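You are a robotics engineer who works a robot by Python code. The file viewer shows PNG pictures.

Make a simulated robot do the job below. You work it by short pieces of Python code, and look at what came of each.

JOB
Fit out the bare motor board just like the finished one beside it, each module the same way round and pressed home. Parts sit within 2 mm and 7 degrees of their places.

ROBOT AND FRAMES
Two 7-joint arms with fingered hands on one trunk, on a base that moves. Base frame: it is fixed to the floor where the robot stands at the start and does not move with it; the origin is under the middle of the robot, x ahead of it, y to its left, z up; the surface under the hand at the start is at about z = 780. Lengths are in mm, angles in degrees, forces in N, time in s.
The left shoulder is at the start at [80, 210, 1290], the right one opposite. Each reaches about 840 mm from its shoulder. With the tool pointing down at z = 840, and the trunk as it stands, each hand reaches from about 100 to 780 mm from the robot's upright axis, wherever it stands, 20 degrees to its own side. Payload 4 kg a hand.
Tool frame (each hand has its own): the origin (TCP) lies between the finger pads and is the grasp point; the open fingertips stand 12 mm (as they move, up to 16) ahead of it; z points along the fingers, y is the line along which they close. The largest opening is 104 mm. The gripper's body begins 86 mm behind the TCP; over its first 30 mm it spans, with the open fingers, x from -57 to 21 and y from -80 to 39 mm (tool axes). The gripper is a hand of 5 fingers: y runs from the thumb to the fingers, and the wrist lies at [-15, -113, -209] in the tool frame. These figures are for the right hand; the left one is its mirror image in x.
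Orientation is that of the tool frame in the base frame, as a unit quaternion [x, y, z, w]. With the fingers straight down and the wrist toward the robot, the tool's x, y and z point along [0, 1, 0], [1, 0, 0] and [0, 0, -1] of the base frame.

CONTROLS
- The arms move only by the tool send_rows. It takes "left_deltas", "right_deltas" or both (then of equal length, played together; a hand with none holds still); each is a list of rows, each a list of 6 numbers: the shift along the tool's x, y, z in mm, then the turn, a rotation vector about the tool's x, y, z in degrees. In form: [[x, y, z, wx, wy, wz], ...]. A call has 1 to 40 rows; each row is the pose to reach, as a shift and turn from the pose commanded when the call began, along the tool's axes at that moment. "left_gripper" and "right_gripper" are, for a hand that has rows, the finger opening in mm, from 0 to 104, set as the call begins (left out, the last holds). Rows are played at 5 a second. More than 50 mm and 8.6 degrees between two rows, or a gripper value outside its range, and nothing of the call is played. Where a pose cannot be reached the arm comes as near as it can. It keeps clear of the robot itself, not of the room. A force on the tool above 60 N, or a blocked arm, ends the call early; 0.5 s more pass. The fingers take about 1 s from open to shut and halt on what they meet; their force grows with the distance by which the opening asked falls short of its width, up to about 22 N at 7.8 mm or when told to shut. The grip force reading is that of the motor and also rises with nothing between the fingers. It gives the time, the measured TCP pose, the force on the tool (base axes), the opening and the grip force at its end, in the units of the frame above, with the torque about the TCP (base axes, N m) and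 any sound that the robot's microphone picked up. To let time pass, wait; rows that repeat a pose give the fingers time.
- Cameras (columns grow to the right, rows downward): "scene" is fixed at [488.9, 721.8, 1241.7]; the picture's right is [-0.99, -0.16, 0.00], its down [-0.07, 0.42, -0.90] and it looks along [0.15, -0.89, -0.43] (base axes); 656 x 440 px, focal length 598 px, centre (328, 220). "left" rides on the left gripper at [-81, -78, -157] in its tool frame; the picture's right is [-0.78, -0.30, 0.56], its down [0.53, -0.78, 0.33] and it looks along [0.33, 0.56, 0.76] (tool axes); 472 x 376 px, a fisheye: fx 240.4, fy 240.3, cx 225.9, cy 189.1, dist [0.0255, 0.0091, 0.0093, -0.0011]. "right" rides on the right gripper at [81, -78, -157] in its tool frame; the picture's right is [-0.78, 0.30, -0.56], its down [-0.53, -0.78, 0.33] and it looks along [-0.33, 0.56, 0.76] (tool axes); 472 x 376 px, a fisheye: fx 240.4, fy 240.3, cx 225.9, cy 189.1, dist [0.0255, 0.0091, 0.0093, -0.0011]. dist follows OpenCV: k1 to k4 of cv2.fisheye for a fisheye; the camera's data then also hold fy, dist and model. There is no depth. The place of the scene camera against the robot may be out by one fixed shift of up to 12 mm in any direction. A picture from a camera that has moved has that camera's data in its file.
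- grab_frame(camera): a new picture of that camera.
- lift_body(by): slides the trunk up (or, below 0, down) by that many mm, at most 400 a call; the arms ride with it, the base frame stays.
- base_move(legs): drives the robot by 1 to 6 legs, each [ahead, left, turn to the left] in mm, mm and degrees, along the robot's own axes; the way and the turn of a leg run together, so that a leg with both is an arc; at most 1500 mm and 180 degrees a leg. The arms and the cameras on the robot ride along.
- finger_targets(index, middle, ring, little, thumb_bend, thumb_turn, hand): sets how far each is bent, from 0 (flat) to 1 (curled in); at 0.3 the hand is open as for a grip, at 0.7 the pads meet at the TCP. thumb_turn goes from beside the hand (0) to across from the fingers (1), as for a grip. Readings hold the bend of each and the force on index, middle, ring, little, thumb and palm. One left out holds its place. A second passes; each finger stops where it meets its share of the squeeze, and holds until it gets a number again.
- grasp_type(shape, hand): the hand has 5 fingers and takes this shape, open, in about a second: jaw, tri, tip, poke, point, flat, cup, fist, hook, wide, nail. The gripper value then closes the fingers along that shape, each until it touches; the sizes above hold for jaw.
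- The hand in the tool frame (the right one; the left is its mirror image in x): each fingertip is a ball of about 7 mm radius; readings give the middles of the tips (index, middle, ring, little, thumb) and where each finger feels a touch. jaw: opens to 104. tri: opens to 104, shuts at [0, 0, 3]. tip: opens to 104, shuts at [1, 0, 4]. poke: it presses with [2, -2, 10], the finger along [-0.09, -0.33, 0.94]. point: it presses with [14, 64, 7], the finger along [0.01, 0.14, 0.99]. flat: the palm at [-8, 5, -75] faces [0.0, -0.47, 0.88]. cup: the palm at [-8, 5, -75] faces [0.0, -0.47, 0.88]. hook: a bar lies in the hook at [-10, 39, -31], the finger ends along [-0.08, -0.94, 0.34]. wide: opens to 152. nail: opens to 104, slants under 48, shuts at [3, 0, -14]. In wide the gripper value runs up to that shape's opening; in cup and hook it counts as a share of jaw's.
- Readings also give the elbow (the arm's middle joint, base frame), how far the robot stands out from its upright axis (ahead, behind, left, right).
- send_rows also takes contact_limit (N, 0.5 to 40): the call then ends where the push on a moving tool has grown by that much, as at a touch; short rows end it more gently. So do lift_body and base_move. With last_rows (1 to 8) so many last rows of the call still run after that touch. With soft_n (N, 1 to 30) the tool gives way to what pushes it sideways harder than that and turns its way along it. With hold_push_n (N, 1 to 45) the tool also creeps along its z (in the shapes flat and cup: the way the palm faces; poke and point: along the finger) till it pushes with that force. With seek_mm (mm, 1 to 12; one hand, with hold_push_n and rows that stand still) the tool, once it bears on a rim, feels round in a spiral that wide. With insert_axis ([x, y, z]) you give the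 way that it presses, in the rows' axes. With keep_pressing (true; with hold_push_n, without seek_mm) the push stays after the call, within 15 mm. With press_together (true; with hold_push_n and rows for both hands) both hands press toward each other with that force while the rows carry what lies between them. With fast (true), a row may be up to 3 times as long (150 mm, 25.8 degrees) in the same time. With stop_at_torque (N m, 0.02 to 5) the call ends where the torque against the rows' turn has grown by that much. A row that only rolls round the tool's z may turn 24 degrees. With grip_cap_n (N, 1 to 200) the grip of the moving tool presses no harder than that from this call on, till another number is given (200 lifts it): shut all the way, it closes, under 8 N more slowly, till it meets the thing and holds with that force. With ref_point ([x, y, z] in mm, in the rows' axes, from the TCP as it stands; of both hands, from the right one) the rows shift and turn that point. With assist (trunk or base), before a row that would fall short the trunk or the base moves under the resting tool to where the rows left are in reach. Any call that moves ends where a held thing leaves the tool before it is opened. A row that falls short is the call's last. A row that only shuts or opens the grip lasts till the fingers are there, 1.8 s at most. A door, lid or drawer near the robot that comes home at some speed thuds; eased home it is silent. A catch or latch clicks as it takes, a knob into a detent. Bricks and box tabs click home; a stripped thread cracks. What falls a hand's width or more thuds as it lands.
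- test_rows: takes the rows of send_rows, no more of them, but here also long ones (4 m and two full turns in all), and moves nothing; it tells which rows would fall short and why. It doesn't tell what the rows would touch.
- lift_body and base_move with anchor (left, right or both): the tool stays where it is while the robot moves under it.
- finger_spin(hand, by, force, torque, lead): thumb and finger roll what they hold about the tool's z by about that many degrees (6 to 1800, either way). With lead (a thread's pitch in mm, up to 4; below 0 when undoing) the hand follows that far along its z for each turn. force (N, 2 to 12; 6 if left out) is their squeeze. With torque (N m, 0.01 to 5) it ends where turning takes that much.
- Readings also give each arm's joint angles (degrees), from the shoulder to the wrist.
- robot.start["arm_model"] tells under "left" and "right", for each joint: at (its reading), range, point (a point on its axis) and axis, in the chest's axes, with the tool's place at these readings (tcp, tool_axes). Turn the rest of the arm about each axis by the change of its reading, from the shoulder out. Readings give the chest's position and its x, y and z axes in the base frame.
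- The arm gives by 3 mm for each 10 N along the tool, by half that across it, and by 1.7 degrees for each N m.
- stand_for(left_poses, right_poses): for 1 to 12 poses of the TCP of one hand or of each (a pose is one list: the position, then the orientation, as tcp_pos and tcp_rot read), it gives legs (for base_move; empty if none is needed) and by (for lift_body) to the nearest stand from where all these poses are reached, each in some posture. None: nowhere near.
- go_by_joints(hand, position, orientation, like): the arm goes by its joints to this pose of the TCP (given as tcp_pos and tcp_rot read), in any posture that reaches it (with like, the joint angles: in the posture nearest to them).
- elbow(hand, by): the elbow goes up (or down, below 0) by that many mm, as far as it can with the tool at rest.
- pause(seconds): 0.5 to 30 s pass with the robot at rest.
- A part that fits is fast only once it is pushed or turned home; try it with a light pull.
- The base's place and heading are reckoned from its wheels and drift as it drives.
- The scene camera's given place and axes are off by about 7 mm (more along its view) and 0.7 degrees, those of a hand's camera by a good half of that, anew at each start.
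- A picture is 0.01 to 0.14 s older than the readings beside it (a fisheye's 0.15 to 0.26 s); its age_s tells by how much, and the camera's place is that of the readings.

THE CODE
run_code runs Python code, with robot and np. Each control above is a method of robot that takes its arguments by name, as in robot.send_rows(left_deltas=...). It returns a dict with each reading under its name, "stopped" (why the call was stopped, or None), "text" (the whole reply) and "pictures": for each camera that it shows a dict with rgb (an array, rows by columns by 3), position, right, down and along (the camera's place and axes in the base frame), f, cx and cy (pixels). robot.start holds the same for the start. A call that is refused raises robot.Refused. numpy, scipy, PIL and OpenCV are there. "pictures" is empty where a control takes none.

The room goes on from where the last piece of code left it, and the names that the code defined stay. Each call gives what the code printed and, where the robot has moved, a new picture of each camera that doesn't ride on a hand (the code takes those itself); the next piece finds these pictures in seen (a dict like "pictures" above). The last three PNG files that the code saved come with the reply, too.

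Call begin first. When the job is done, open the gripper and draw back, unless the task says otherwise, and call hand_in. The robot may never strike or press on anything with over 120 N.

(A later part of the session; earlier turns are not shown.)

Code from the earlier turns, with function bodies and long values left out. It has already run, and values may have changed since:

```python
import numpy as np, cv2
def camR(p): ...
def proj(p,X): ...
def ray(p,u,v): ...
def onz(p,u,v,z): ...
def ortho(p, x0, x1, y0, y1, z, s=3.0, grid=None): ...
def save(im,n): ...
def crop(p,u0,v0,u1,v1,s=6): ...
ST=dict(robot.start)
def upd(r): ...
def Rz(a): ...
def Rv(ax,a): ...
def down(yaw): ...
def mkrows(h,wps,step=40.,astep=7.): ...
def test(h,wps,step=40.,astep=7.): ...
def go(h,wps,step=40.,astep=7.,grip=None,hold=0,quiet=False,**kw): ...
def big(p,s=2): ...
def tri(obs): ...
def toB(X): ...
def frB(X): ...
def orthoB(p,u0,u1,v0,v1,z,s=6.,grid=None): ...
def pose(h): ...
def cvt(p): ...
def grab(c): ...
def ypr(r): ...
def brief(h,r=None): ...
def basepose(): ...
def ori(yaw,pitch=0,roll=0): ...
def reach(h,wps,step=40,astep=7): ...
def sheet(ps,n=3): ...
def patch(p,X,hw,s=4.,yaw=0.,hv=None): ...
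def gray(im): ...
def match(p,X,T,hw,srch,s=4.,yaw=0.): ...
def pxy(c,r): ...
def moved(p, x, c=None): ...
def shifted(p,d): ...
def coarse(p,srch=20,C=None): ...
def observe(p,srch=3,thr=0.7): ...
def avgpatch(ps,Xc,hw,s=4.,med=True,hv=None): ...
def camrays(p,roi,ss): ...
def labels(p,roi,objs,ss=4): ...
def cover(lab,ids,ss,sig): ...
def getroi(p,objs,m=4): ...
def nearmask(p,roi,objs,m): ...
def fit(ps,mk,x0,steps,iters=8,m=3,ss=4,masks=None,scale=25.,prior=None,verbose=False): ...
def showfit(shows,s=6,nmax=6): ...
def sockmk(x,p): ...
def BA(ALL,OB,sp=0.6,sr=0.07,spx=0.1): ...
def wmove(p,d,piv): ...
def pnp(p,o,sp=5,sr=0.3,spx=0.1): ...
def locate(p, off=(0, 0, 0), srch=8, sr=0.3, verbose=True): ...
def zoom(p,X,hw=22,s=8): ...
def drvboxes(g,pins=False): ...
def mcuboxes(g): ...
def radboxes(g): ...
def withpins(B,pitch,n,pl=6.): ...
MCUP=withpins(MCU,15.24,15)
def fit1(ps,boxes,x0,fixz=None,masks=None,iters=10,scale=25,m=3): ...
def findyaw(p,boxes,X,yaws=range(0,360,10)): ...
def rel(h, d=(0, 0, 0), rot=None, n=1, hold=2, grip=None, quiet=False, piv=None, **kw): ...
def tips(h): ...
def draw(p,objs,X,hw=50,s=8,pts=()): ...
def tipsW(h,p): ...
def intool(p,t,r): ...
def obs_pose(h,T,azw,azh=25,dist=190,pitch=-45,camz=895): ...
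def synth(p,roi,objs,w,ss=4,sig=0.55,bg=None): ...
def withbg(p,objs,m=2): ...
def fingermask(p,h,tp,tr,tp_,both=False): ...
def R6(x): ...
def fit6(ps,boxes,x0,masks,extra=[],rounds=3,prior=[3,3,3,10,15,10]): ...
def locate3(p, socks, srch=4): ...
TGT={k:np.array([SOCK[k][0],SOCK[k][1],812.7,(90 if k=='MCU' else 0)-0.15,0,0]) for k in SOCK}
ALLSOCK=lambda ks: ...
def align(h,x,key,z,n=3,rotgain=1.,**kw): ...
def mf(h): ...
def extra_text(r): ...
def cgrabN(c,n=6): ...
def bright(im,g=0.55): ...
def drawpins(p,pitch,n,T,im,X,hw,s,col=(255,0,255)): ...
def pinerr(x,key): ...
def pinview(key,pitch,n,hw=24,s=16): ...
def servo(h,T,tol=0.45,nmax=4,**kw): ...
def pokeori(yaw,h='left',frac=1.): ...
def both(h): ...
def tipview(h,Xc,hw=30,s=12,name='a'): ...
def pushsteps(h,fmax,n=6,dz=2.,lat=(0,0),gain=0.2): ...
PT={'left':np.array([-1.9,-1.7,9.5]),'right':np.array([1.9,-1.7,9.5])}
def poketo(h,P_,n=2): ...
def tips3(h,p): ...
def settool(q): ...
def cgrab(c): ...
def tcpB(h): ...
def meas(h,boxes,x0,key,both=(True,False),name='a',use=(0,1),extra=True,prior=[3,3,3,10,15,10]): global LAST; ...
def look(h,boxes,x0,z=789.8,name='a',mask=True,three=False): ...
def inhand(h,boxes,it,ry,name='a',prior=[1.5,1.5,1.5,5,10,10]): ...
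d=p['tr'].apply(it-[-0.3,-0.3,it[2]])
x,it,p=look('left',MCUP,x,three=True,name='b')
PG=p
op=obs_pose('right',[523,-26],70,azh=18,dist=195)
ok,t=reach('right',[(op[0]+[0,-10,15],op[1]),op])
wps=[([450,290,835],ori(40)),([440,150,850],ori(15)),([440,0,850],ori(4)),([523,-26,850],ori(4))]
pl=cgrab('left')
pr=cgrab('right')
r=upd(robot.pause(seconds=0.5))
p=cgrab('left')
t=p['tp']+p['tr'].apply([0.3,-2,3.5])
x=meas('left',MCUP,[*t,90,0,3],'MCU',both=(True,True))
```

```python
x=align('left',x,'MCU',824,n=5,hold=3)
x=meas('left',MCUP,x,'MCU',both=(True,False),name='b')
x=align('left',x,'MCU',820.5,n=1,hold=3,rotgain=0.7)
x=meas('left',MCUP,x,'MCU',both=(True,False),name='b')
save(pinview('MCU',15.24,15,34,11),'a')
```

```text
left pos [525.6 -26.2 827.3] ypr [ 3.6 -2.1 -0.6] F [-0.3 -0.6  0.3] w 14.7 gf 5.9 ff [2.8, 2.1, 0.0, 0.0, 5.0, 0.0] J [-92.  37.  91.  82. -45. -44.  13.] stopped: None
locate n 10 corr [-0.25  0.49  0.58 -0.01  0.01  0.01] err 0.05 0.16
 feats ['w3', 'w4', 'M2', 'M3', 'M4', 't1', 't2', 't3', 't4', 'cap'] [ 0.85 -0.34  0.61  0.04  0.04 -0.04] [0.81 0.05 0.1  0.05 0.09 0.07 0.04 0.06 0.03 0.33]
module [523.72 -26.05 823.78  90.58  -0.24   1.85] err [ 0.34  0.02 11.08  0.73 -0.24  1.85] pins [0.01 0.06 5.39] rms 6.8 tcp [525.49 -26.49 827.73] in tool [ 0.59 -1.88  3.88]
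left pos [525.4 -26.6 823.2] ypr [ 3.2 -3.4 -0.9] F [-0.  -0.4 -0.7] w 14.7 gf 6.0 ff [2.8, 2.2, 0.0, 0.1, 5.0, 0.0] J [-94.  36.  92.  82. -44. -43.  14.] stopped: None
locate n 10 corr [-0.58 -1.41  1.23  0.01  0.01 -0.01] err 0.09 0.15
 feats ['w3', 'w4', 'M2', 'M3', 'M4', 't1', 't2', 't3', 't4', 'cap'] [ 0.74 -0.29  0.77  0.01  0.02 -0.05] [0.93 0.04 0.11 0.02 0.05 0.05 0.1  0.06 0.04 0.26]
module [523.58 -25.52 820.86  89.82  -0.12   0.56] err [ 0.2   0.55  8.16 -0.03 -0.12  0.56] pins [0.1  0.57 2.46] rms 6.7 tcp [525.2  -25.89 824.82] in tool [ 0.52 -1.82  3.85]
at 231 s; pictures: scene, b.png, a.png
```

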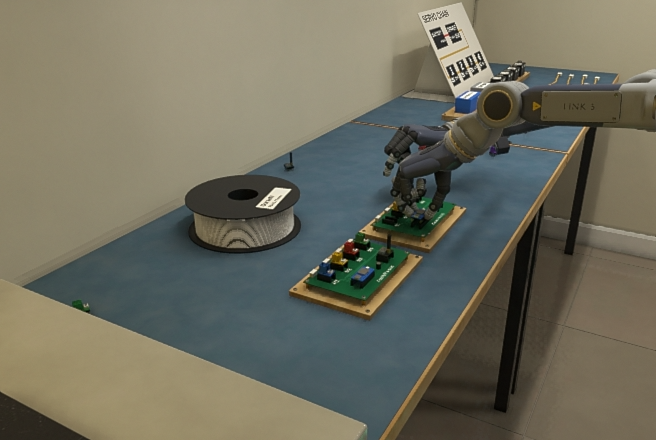

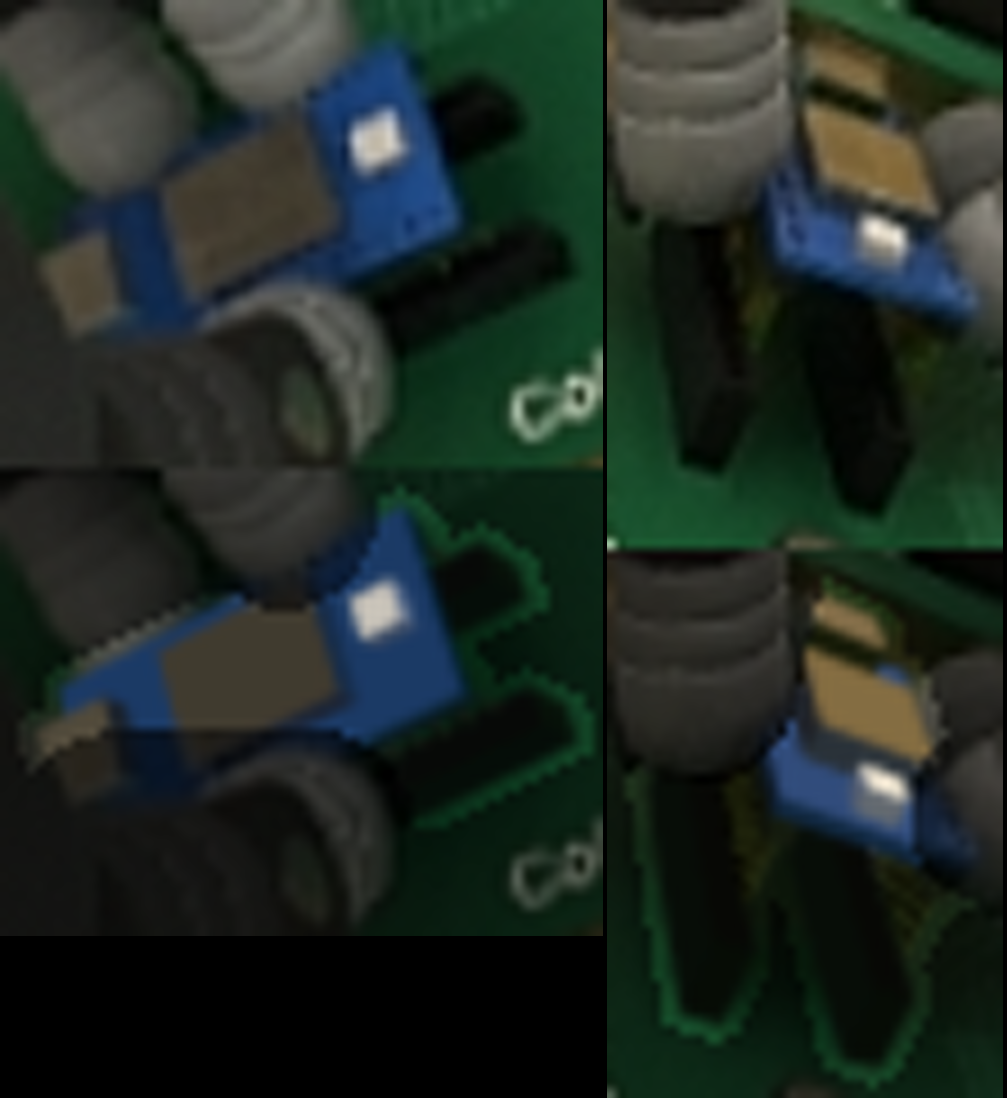

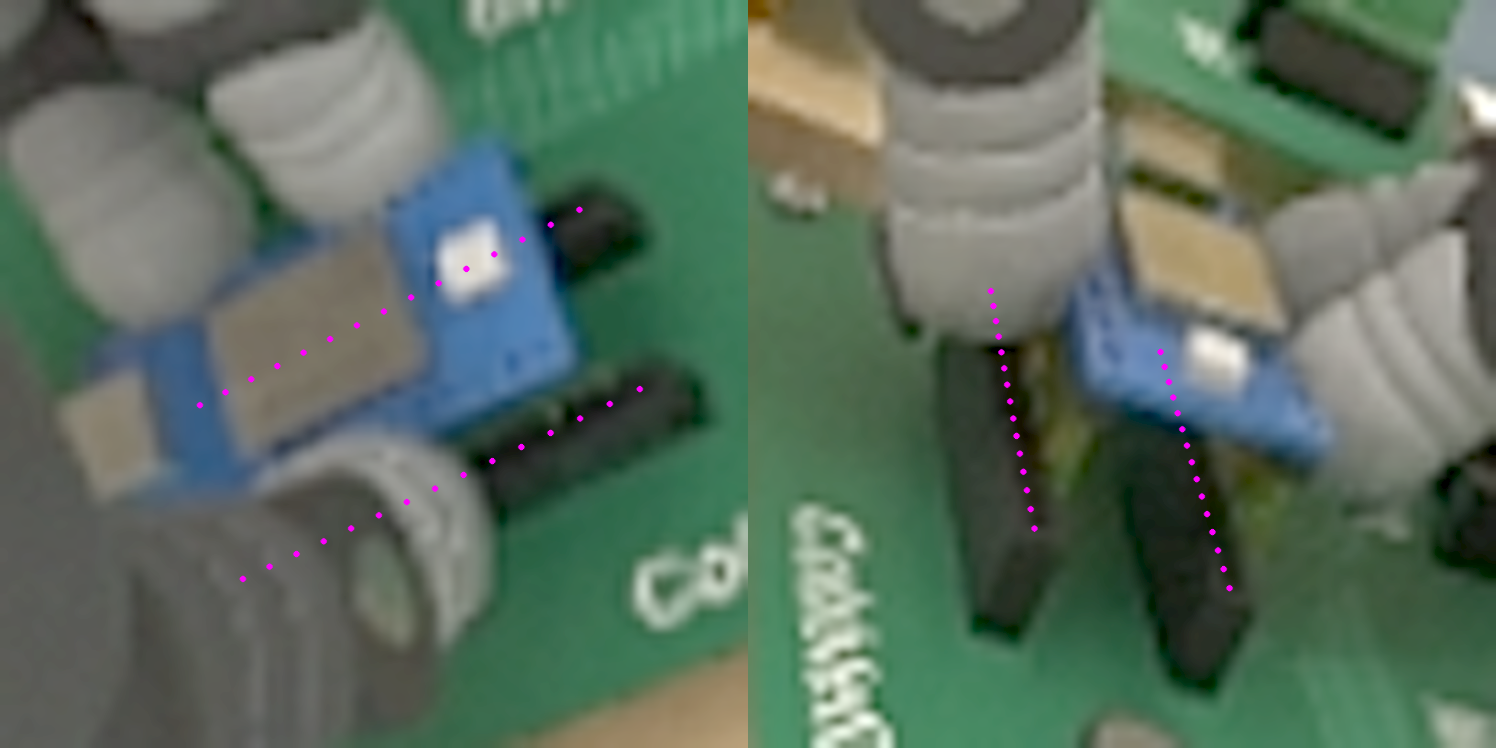

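```python
rel('left',[-0.1,-0.55,-1.5],n=1,hold=2)
x=meas('left',MCUP,x+[-.1,-.5,-1.5,0,0,0],'MCU',name='b')
e=pinerr(x,'MCU')
if abs(e[:2]).max()>0.3: rel('left',[-e[0],-e[1],0],n=1,hold=1)
r=rel('left',[0,0,-5],n=7,hold=1,contact_limit=2.5); print(mf('left'),extra_text(r))
x=meas('left',MCUP,[*TGT['MCU'][:2],817.8,*x[3:]],'MCU',name='b')
save(pinview('MCU',15.24,15,34,11),'a')
```

```text
left pos [523.9 -28.2 822.8] ypr [ 3.2 -3.4 -0.9] F [-0.5  0.1  0.8] w 14.7 gf 6.3 ff [2.9, 2.2, 0.0, 0.1, 5.1, 0.1] J [-94.  35.  92.  82. -44. -42.  14.] stopped: None
locate n 11 corr [0.72 0.25 0.9  0.03 0.07 0.  ] err 0.06 0.11
 feats ['w3', 'w4', 'M2', 'M3', 'M4', 't1', 't2', 't3', 't4', 'cap'] [ 0.95 -0.39  0.54  0.03  0.03 -0.06] [0.84 0.03 0.09 0.02 0.07 0.06 0.06 0.06 0.02 0.23]
module [523.   -26.49 819.95  89.58   0.32   0.95] err [-0.39 -0.42  7.25 -0.27  0.32  0.95] pins [-0.55 -0.48  1.55] rms 6.5 tcp [524.71 -26.66 823.42] in tool [ 0.33 -1.9   3.36]
left pos [524.1 -28.  823. ] ypr [ 3.2 -3.3 -1. ] F [-0.9 -1.8  0.3] w 14.6 gf 6.1 ff [2.6, 1.9, 0.0, 0.1, 5.4, 0.0] J [-94.  36.  92.  82. -44. -42.  14.] stopped: None
left pos [525.2 -27.  820.9] ypr [ 3.2 -3.3 -1. ] F [-1.   0.1  0.7] w 14.6 gf 5.5 ff [2.7, 2.1, 0.0, 0.0, 5.7, 0.0] J [-94.  35.  92.  82. -44. -42.  14.] stopped: stopped in row 5 (left hand): the force on the tool changed by as much as was asked; the commanded pose now lies on the row's line, as far along as the tool got
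[-0.3 -0.2  0. ] ["stopped in row 5 (left hand): the force on the tool changed by as much as was asked; the commanded pose now lies on the row's line, as far along as the tool got"]
locate n 10 corr [-0.47 -0.17  0.51  0.01 -0.   -0.06] err 0.05 0.13
 feats ['w3', 'w4', 'M2', 'M3', 'M4', 't1', 't2', 't3', 't4', 'cap'] [ 0.8  -0.29  0.5   0.03  0.03 -0.05] [0.94 0.05 0.12 0.05 0.09 0.06 0.09 0.04 0.06 0.18]
module [523.11 -25.73 818.13  89.81   1.51   1.19] err [-0.27  0.34  5.43 -0.04  1.51  1.19] pins [-0.48  0.07 -0.26] rms 6.3 tcp [524.89 -25.98 821.55] in tool [ 0.41 -1.95  3.3 ]
at 234 s; pictures: scene, b.png, a.png
```

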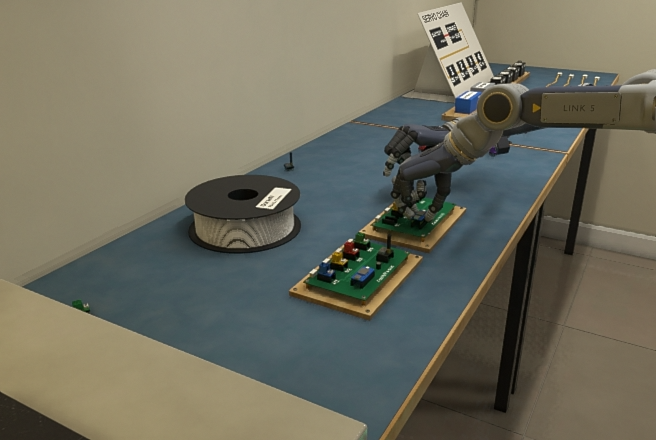

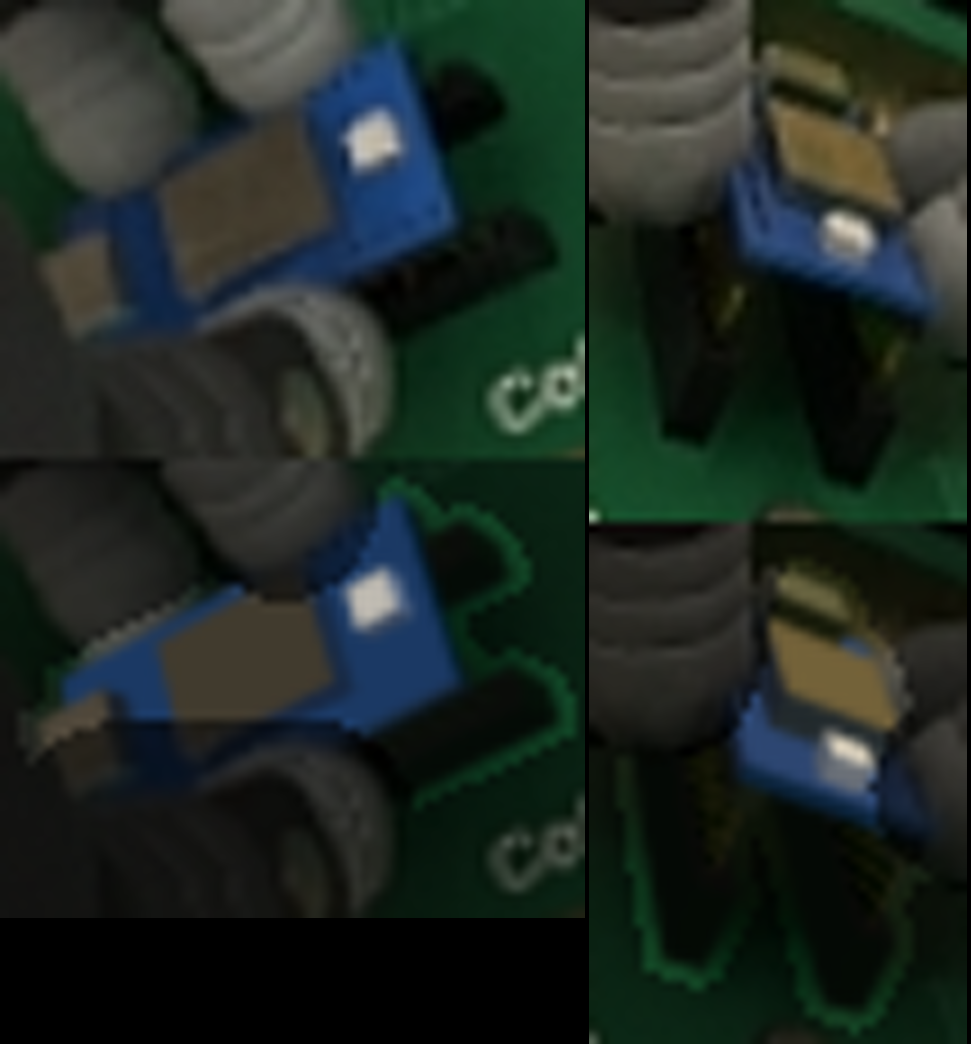

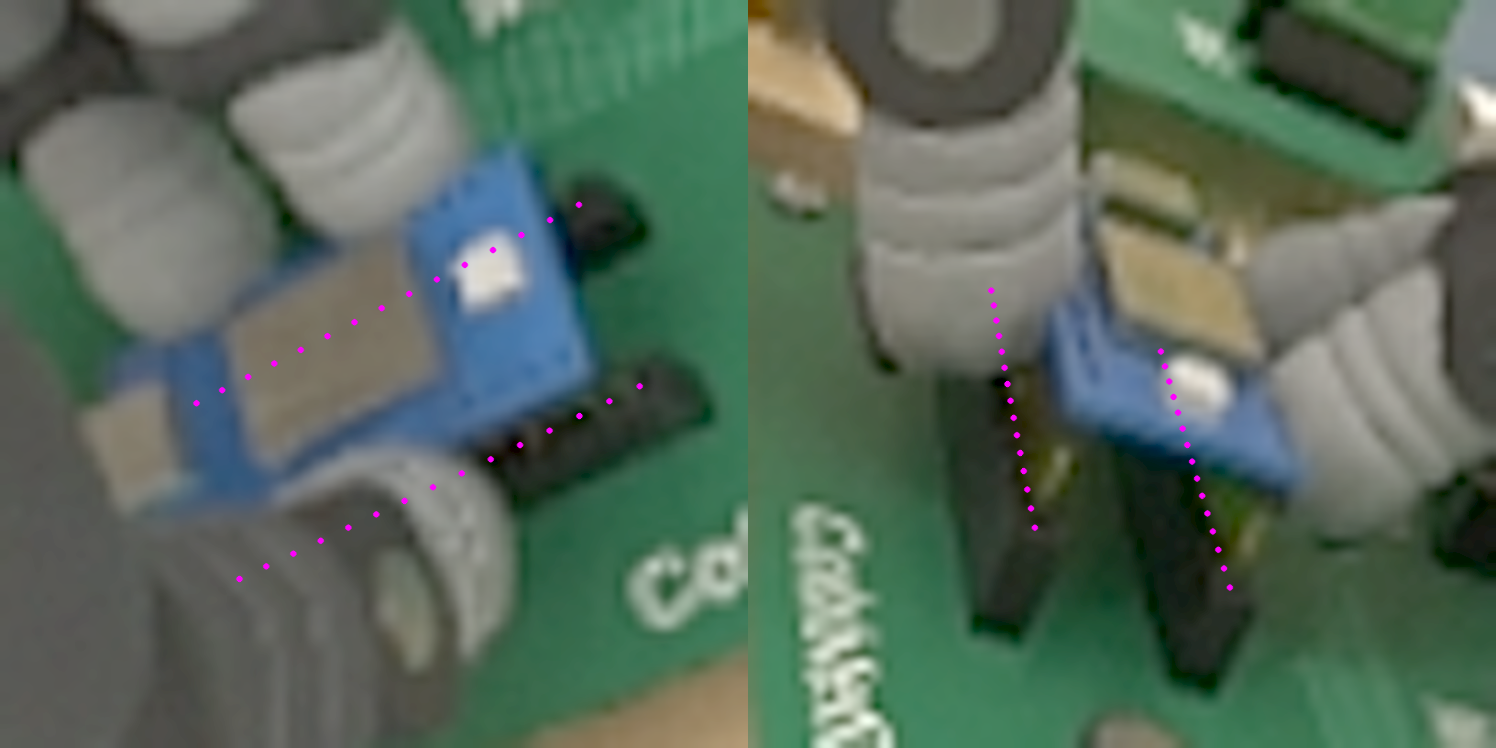

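```python
rel('left',[0.45,0,0],n=1,hold=1,quiet=True)
r=rel('left',[0,0,-1.8],n=2,hold=3); print(mf('left'),extra_text(r))
x=meas('left',MCUP,x,'MCU',name='b')
r=rel('left',[0,0,0.8],n=1,hold=1,quiet=True)
r=rel('left',[0,0,0],n=1,hold=4,grip=26); print(mf('left'),extra_text(r))
r=rel('left',[0,0,30],n=4,hold=3)
x=meas('left',MCUP,x,'MCU',both=(False,False),name='b')
```

```text
left pos [525.1 -27.5 819.5] ypr [ 3.2 -3.3 -1. ] F [-1.5  0.3  2.6] w 15.0 gf 6.4 ff [2.4, 2.7, 0.0, 0.1, 6.0, 0.0] J [-94.  35.  92.  82. -44. -42.  14.] stopped: None
[-1.1  0.1  2.3] []
locate n 10 corr [ 0.33 -0.4   1.48  0.02  0.    0.01] err 0.08 0.15
 feats ['w3', 'w4', 'M2', 'M3', 'M4', 't1', 't2', 't3', 't4', 'cap'] [ 0.81 -0.43  0.61  0.01  0.03 -0.04] [0.94 0.06 0.13 0.08 0.09 0.03 0.1  0.06 0.08 0.22]
module [523.08 -26.21 817.92  91.37  -2.34   1.31] err [-0.3  -0.14  5.22  1.52 -2.34  1.31] pins [-0.54  0.26 -0.47] rms 6.3 tcp [524.95 -25.98 820.33] in tool [-0.09 -2.01  2.3 ]
left pos [524.9 -27.8 819.7] ypr [ 3.2 -3.3 -1. ] F [-0.2  0.2 -0.1] w 25.6 gf 0.0 ff [0.0, 0.0, 0.1, 0.1, 0.1, 0.0] J [-94.  35.  92.  82. -44. -42.  14.] stopped: None
[0.1 0.1 0.3] []
left pos [525.3 -26.2 848.9] ypr [ 3.4 -3.3 -0.9] F [ 1.2 -0.9  0. ] w 25.6 gf 0.2 ff [0.1, 0.1, 0.0, 0.0, 0.1, 0.0] J [-94.  37.  91.  87. -43. -47.  12.] stopped: None
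locate n 12 corr [ 0.87 -0.37 -0.21  0.03 -0.    0.02] err 0.07 0.21
 feats ['w3', 'w4', 'M1', 'M2', 'M3', 'M4', 't1', 't2', 't3', 't4', 'cap'] [ 0.84 -0.39  0.64  0.04  0.04 -0.03] [0.82 0.06 0.25 0.15 0.05 0.08 0.06 0.05 0.05 0.01 0.27]
module [523.32 -25.52 817.87  90.9    1.91  -0.44] err [-0.07  0.55  5.17  1.05  1.91 -0.44] pins [ 0.02  0.21 -0.52] rms 6.7 tcp [525.24 -25.5  850.69] in tool [ 0.62 -3.8  32.64]
at 240 s; pictures: scene, b.png
```

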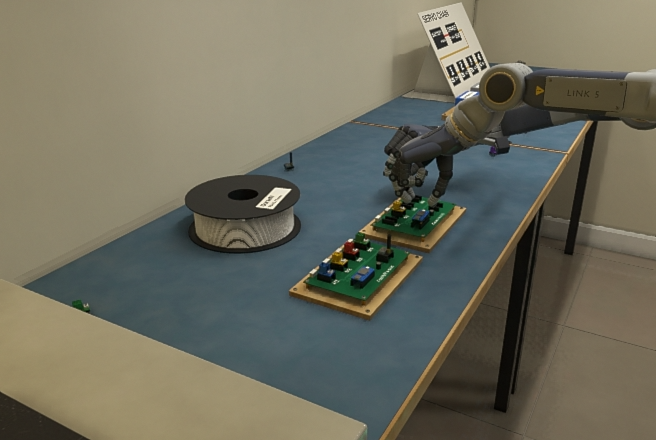

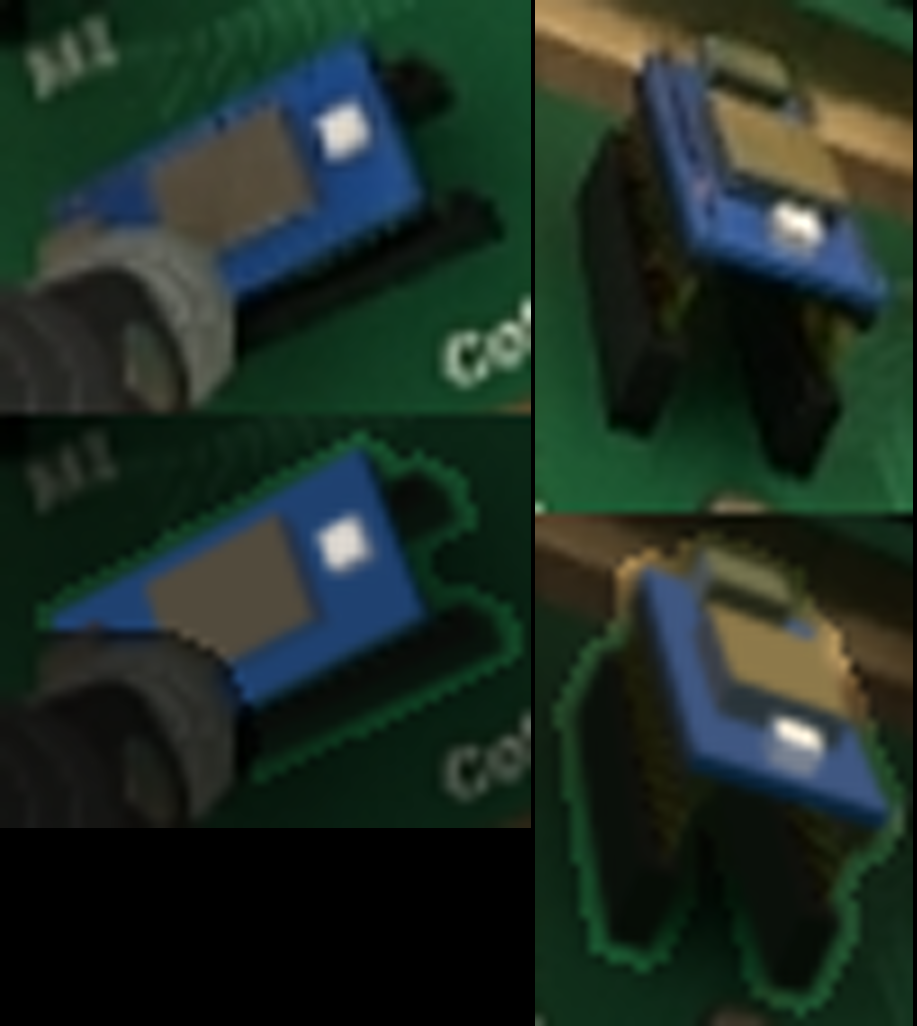

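```python
go('left',[([525,-20,885],ori(-20))])
r=upd(robot.grasp_type(shape='poke',hand='left'))
Rp=pokeori(-60)
T=np.array([523.35,-26.3,821.3])
wps=[(T+[0,0,50]-Rp.apply(PT['left']),Rp),(T+[0,0,15]-Rp.apply(PT['left']),Rp)]
print(reach('left',wps)[1][:200])
go('left',wps,hold=3)
poketo('left',T+[0,0,4],3)
tc,q,qo=tipview('left',T)
```

```text
left pos [524.8 -21.  885.9] ypr [-20.3  -0.2  -0.4] F [ 0.3 -0.3 -1.1] w 25.6 gf 0.1 ff [0.0, 0.0, 0.1, 0.1, 0.0, 0.0] J [-84.  31.  80.  94. -18. -63. -22.] stopped: None
every row is in reach
left fingertips at the last pose, as now bent (base frame): [[482.0, -213.0, 843.0], [493.0, -187.0, 885.0], [509.0, -179.0, 889.0], [522.0, -173.0, 891.0], [475.0, -197.0, 883.0
left pos [526.  -21.1 845.6] ypr [-59.3 -19.1  -5.4] F [ 0.6  0.  -0.4] w 0.0 gf 0.0 ff [0.0, 0.0, 0.0, 0.0, 0.0, 0.1] J [-58.  22.  73.  77.  35. -76. -81.] stopped: None
  poke err [ -0.15  -3.19 -10.78]
  poke err [-0.45  0.44 -0.15]
 feats ['w3', 'w4', 'M2', 'M3', 'M4', 't1', 't2', 't3', 't4', 'cap'] [ 0.48  1.23  0.17 -0.07 -0.    0.08] [0.56 0.06 0.15 0.02 0.03 0.08 0.12 0.11 0.03 0.23]
tip centre [522.97 -26.5  831.87]
at 246 s; pictures: scene, a.png
```

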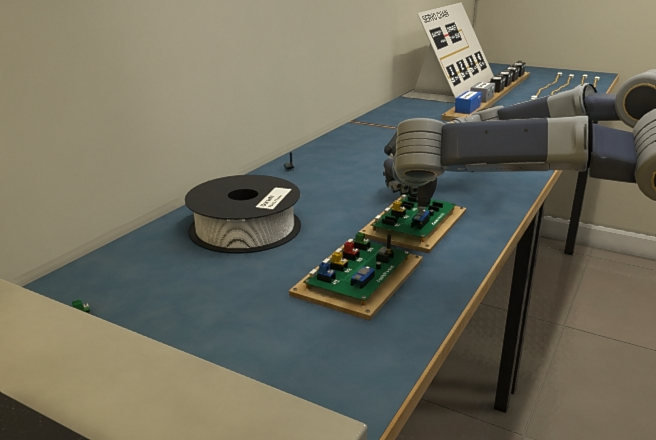

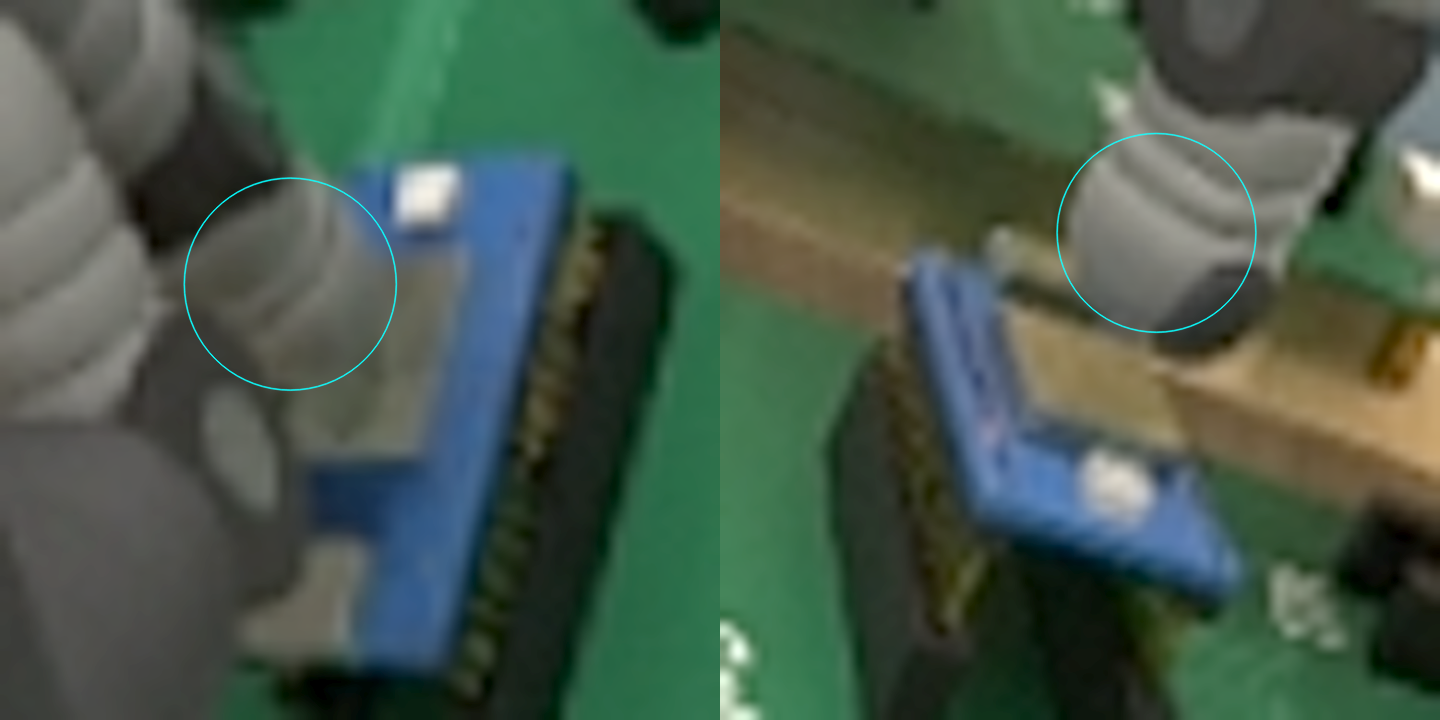

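```python
def pushsteps(h,fmax,n=6,dz=2.,lat=(0,0),gain=0.15,after=1):
    snap=None
    for i in range(n):
        F=mf(h); F=np.where(abs(F)>1.2,F,0)
        r=rel(h,[lat[0]+F[0]*gain,lat[1]+F[1]*gain,-dz],n=1,hold=2,quiet=True)
        print(pose(h)[0].round(1),mf(h),ST[h+'_finger forces'],(ST.get(h+'_touch') or [None])[0],extra_text(r))
        if snap is None and 'snap' in r['text']: snap=i
        if mf(h)[2]>fmax or (snap is not None and i>=snap+after): break
    return snap
r=rel('left',[0,0,-8],n=6,hold=1,contact_limit=2.5); print(ST.get('left_touch'))
pushsteps('left',17,8)
tc,q,qo=tipview('left',T)
```

```text
left pos [524.  -25.1 830. ] ypr [-59.  -19.2  -5.6] F [ 1.  -0.1  0.3] w 0.0 gf 0.0 ff [0.5, 0.1, 0.0, 0.1, 0.1, 0.0] J [-58.  22.  73.  74.  36. -73. -82.] stopped: stopped in row 6 (left hand): the force on the tool changed by as much as was asked; the commanded pose now lies on the row's line, as far along as the tool got
[[-0.6, -1.2, 9.4], None, None, None, None]
[524.6 -25.1 829.1] [-0.1 -0.2  3.3] [3.7, 0.0, 0.0, 0.1, 0.1, 0.0] [0.0, 1.8, 10.0] []
[525.4 -25.6 827.5] [ 0.6 -1.5  4.9] [4.6, 0.1, 0.1, 0.0, 0.0, 0.0] [-0.9, 0.0, 8.6] []
[525.7 -27.1 827.7] [ 0.1 -0.9  7.5] [7.5, 0.0, 0.0, 0.0, 0.0, 0.1] [0.9, 1.4, 9.1] []
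[526.1 -26.9 827.3] [ 0.6  0.1 11.5] [11.3, 0.0, 0.0, 0.1, 0.0, 0.0] [0.0, 1.6, 9.0] []
[525.5 -26.7 826.6] [-0.7  0.1 15.2] [15.0, 0.0, 0.0, 0.1, 0.0, 0.0] [0.1, 1.6, 10.2] []
[525.6 -27.  826.4] [-0.4  0.5 17.7] [17.7, 0.0, 0.0, 0.0, 0.0, 0.0] [1.0, 1.7, 10.9] []
 feats ['w3', 'w4', 'M1', 'M2', 'M3', 'M4', 't1', 't2', 't3', 't4', 'cap'] [ 0.37  1.41 -0.09 -0.    0.    0.11] [0.45 0.1  0.15 0.07 0.13 0.03 0.09 0.09 0.12 0.06 0.17]
tip centre [523.78 -28.03 823.87]
at 252 s; pictures: scene, a.png
```

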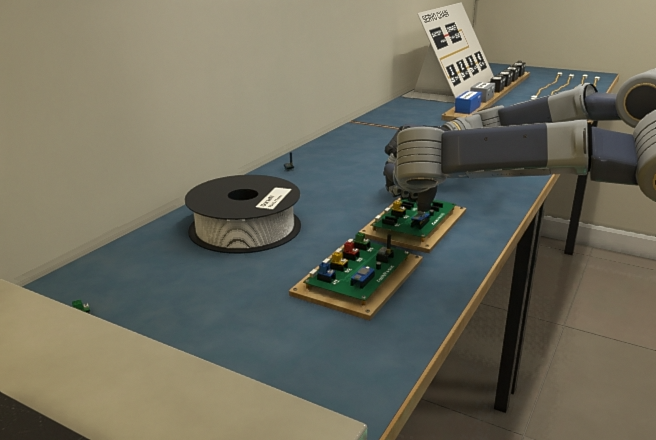

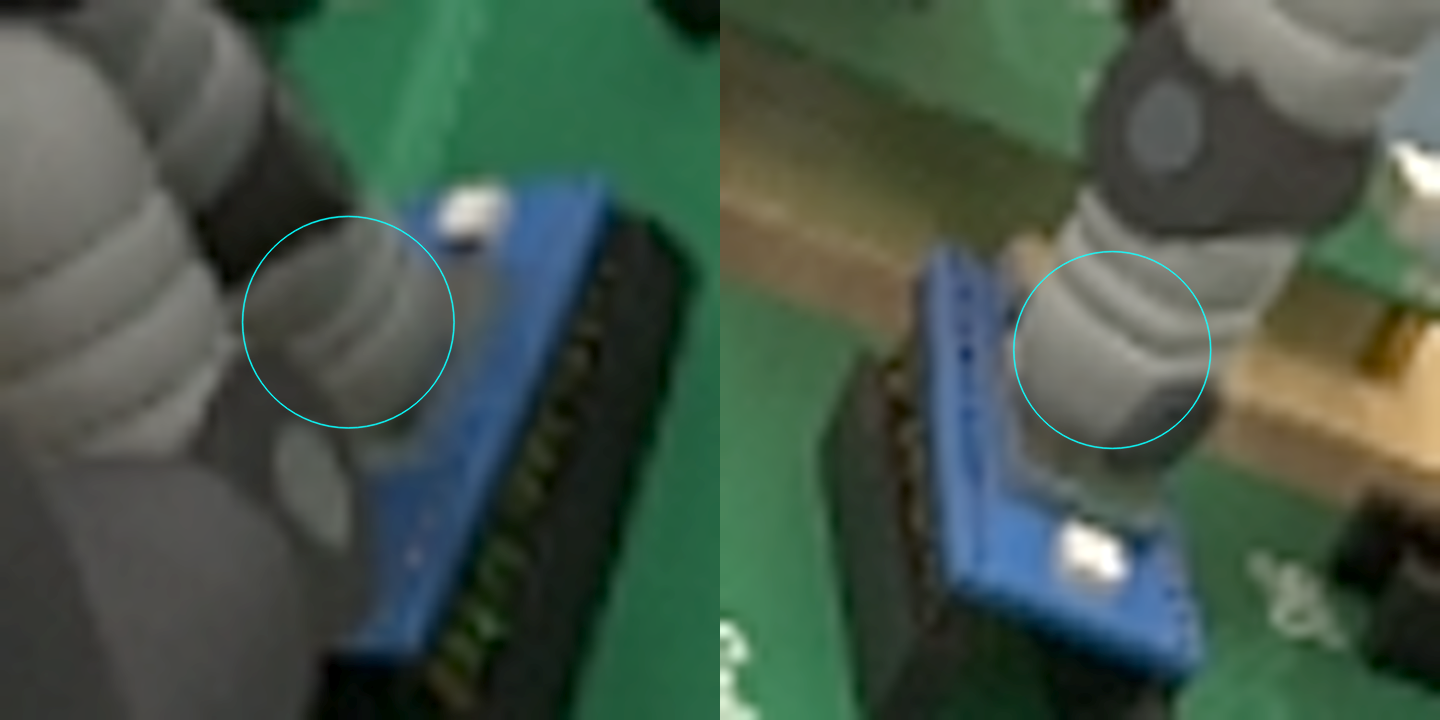

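```python
rel('left',[0,0,40],n=4,hold=3)
def free_meas(h,boxes,x0,key,name='a'):
    tp,tr,q,qo=both(h)
    x,sd,rms,sh=fit6([q,qo],boxes,x0,None,extra=ALLSOCK([key])); print('err',(x-TGT[key]).round(2),'pins',pinerr(x,key),'rms',round(rms,1))
    save(showfit(sh,9),name); return x
x=free_meas('left',MCUP,TGT['MCU']+[0,-.5,3,0,-6,0],'MCU')
```

```text
left pos [524.9 -25.1 856.7] ypr [-59.1 -19.2  -5.5] F [-0.1  0.2 -0.2] w 0.0 gf 0.1 ff [0.0, 0.1, 0.1, 0.0, 0.0, 0.1] J [-58.  22.  71.  79.  35. -76. -78.] stopped: None
 feats ['w3', 'w4', 'M1', 'M2', 'M3', 'M4', 't1', 't2', 't3', 't4', 'cap'] [ 0.15  0.41  0.2  -0.    0.   -0.  ] [0.66 0.08 0.11 0.09 0.01 0.02 0.13 0.1  0.18 0.04 0.19]
err [ 0.57 -0.48  2.37 -0.82 -6.61  4.46] pins [-0.19  0.69 -3.24] rms 7.0
at 254 s; pictures: scene, a.png
```

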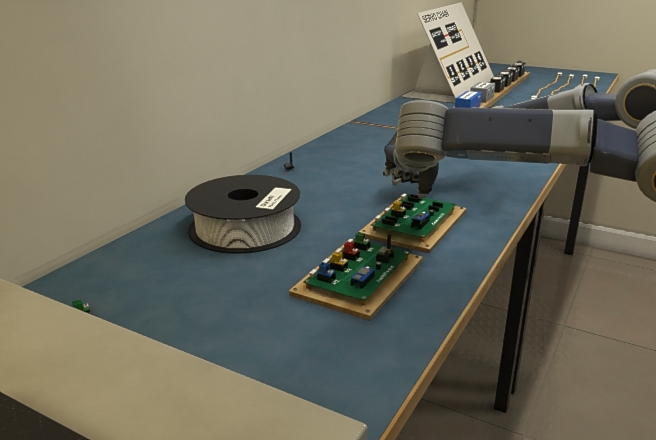

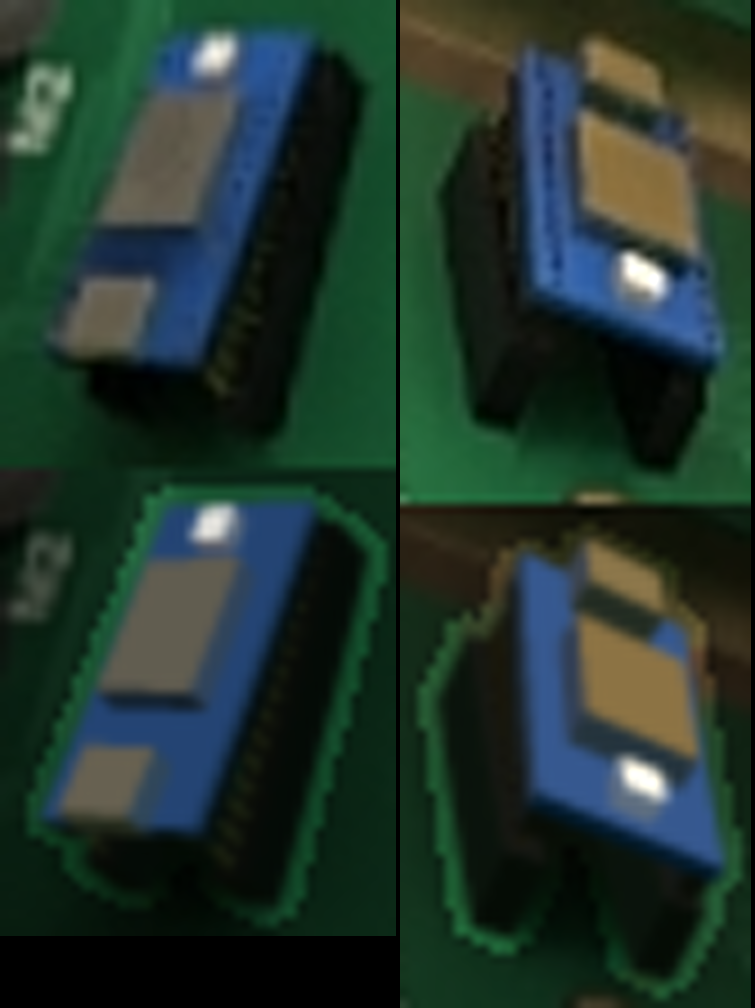

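```python
PT={'left':np.array([-0.8,-0.3,9.7]),'right':np.array([0.8,-0.3,9.7])}
T=np.array([523.2,-11.5,820.5])
poketo('left',T+[0,0,15],1); poketo('left',T+[0,0,4],3)
r=rel('left',[0,0,-8],n=6,hold=1,contact_limit=2.5); print(ST.get('left_touch'))
pushsteps('left',17,8)
tc,q,qo=tipview('left',[523,-22,817])
```

```text
poke err [ -0.9   17.23 -13.58]
  poke err [-1.32 -0.44 -9.66]
  poke err [ 0.78  0.68 -0.86]
left pos [523.5  -9.9 829. ] ypr [-59.2 -19.2  -5.6] F [ 0.8 -0.1  1.2] w 0.0 gf 0.1 ff [0.9, 0.0, 0.1, 0.0, 0.1, 0.0] J [-56.  21.  73.  75.  37. -75. -84.] stopped: stopped in row 7 (left hand): the force on the tool changed by as much as was asked; the commanded pose now lies on the row's line, as far along as the tool got
[[-2.4, -2.5, 9.7], None, None, None, None]
[521.8  -8.6 828.8] [0.1 0.3 2.6] [3.0, 0.0, 0.1, 0.1, 0.1, 0.0] [0.3, -0.9, 8.9] []
[523.8  -8.4 828.3] [0.2 0.8 6.5] [6.3, 0.0, 0.0, 0.0, 0.0, 0.0] [-0.4, 3.0, 9.7] []
[525.4 -10.7 826.4] [ 2.2 -1.3  6. ] [6.2, 0.0, 0.0, 0.0, 0.0, 0.0] [-3.3, -2.9, 9.3] []
[525.4 -10.2 825. ] [ 2.7 -1.7  8.9] [8.1, 0.0, 0.0, 0.0, 0.1, 0.0] [-3.2, -7.0, 6.7] []
[522.   -5.3 818.8] [-4.8  5.2  3.2] [8.7, 0.0, 0.0, 0.0, 0.0, 0.0] [-5.2, -3.5, 6.2] []
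[519.8  -3.  818. ] [-8.1  9.3  6.4] [13.5, 0.0, 0.0, 0.0, 0.0, 0.0] [-5.7, -2.1, 7.3] []
[518.8  -0.3 817.8] [-12.1  11.5  10. ] [20.6, 0.0, 0.0, 0.1, 0.0, 0.0] [-3.2, 3.5, 3.9] []
[516.1   2.3 817.3] [-12.4  13.1  12.9] [21.5, 0.0, 0.1, 0.0, 0.0, 0.0] [-2.8, 5.6, 5.4] []
 feats ['w3', 'w4', 'M1', 'M2', 'M3', 'M4', 't1', 't2', 't3', 't4', 'cap'] [0.75 0.17 0.72 0.01 0.   0.04] [0.39 0.12 0.12 0.1  0.09 0.06 0.04 0.16 0.11 0.04 0.09]
tip centre [515.26   0.57 815.05]
at 266 s; pictures: scene, a.png
```

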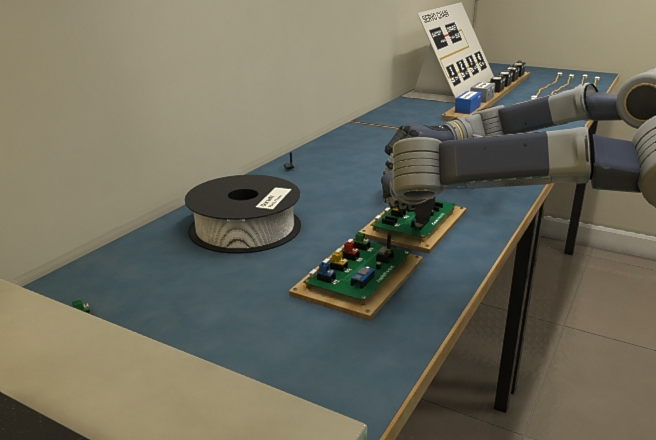

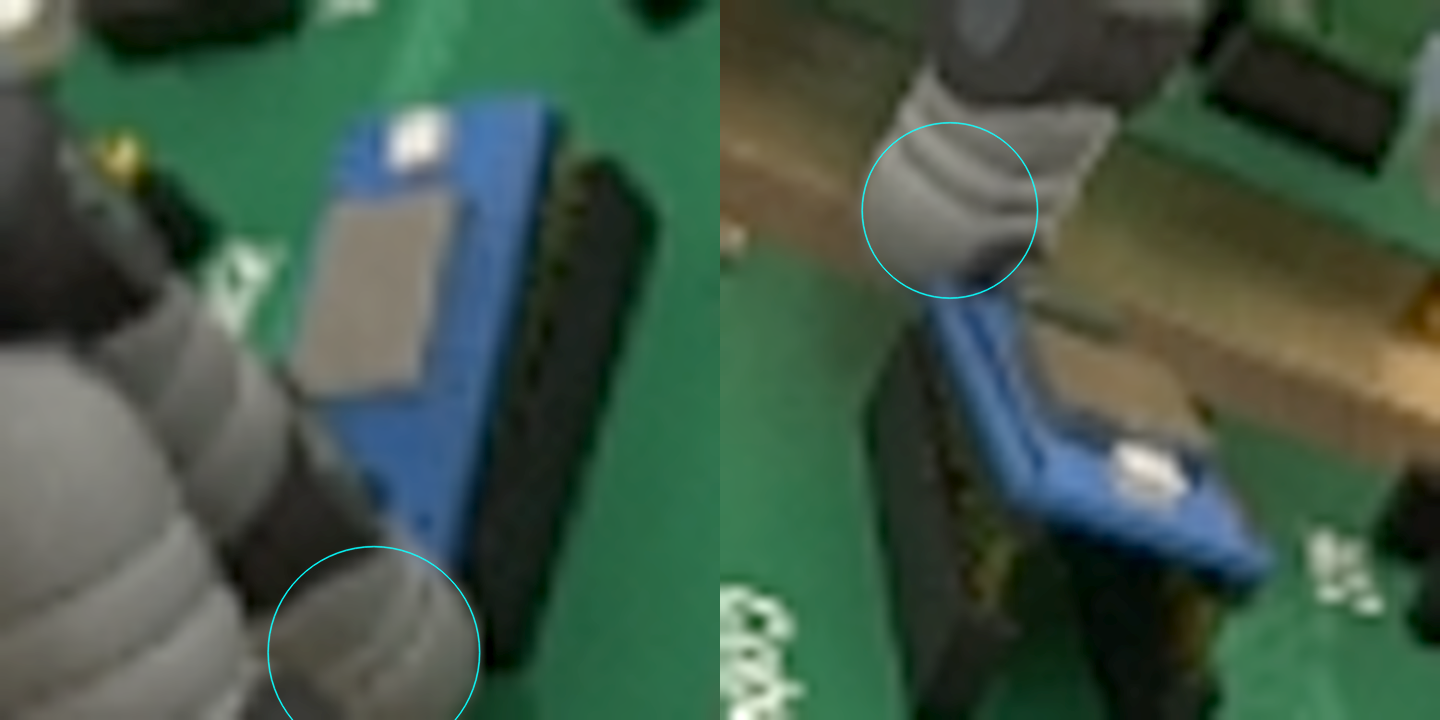

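```python
rel('left',[-1,1.5,10],n=3,hold=1)
rel('left',[5,-15,35],n=4,hold=3)
x=free_meas('left',MCUP,TGT['MCU']+[0,.5,2.5,0,7,0],'MCU')
```

```text
left pos [519.3  -4.4 822.8] ypr [-59.2 -19.1  -5.6] F [ 0.  -0.3  0.1] w 0.0 gf 0.1 ff [0.0, 0.0, 0.0, 0.1, 0.1, 0.0] J [-56.  20.  73.  74.  38. -75. -84.] stopped: None
left pos [524.7 -20.1 857.9] ypr [-59.2 -19.2  -5.4] F [ 0.4 -0.7  0. ] w 0.0 gf 0.2 ff [0.0, 0.0, 0.1, 0.0, 0.1, 0.0] J [-58.  22.  71.  80.  36. -77. -78.] stopped: None
 feats ['w4', 'M1', 'M2', 'M3', 'M4', 't1', 't2', 't3', 't4', 'cap'] [ 0.47  0.19  1.43  0.04 -0.01  0.03] [0.07 0.18 0.05 0.09 0.06 0.06 0.08 0.14 0.03 0.42]
err [-2.84  1.05  2.93 -6.52 10.95  8.02] pins [-4.46 -0.67 -2.49] rms 7.0
at 269 s; pictures: scene, a.png
```

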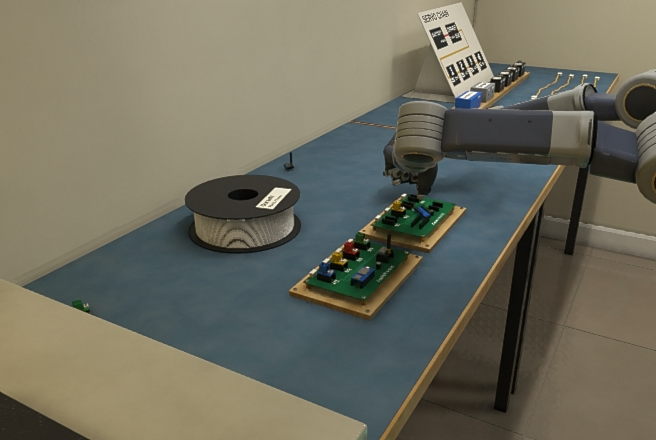

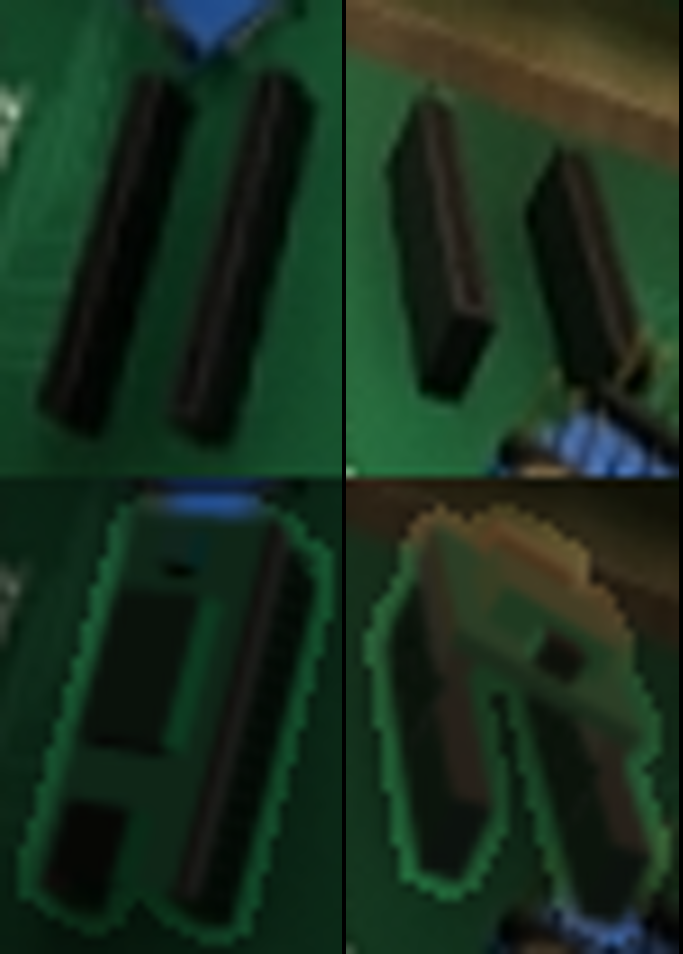

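```python
r=upd(robot.pause(seconds=1))
tp,tr,q,qo=both('left')
save(np.hstack([big(q),big(qo)]),'a')
save(np.hstack([bright(zoom(qq,[525,-68,810],55,7),.7) for qq in(q,qo)]),'b')
```

```text
feats ['w4', 'M1', 'M2', 'M3', 'M4', 't1', 't2', 't3', 't4', 'cap'] [ 0.46  0.17  1.39  0.04 -0.01  0.02] [0.06 0.14 0.06 0.08 0.06 0.05 0.09 0.1  0.02 0.41]
at 270 s; pictures: scene, a.png, b.png
```

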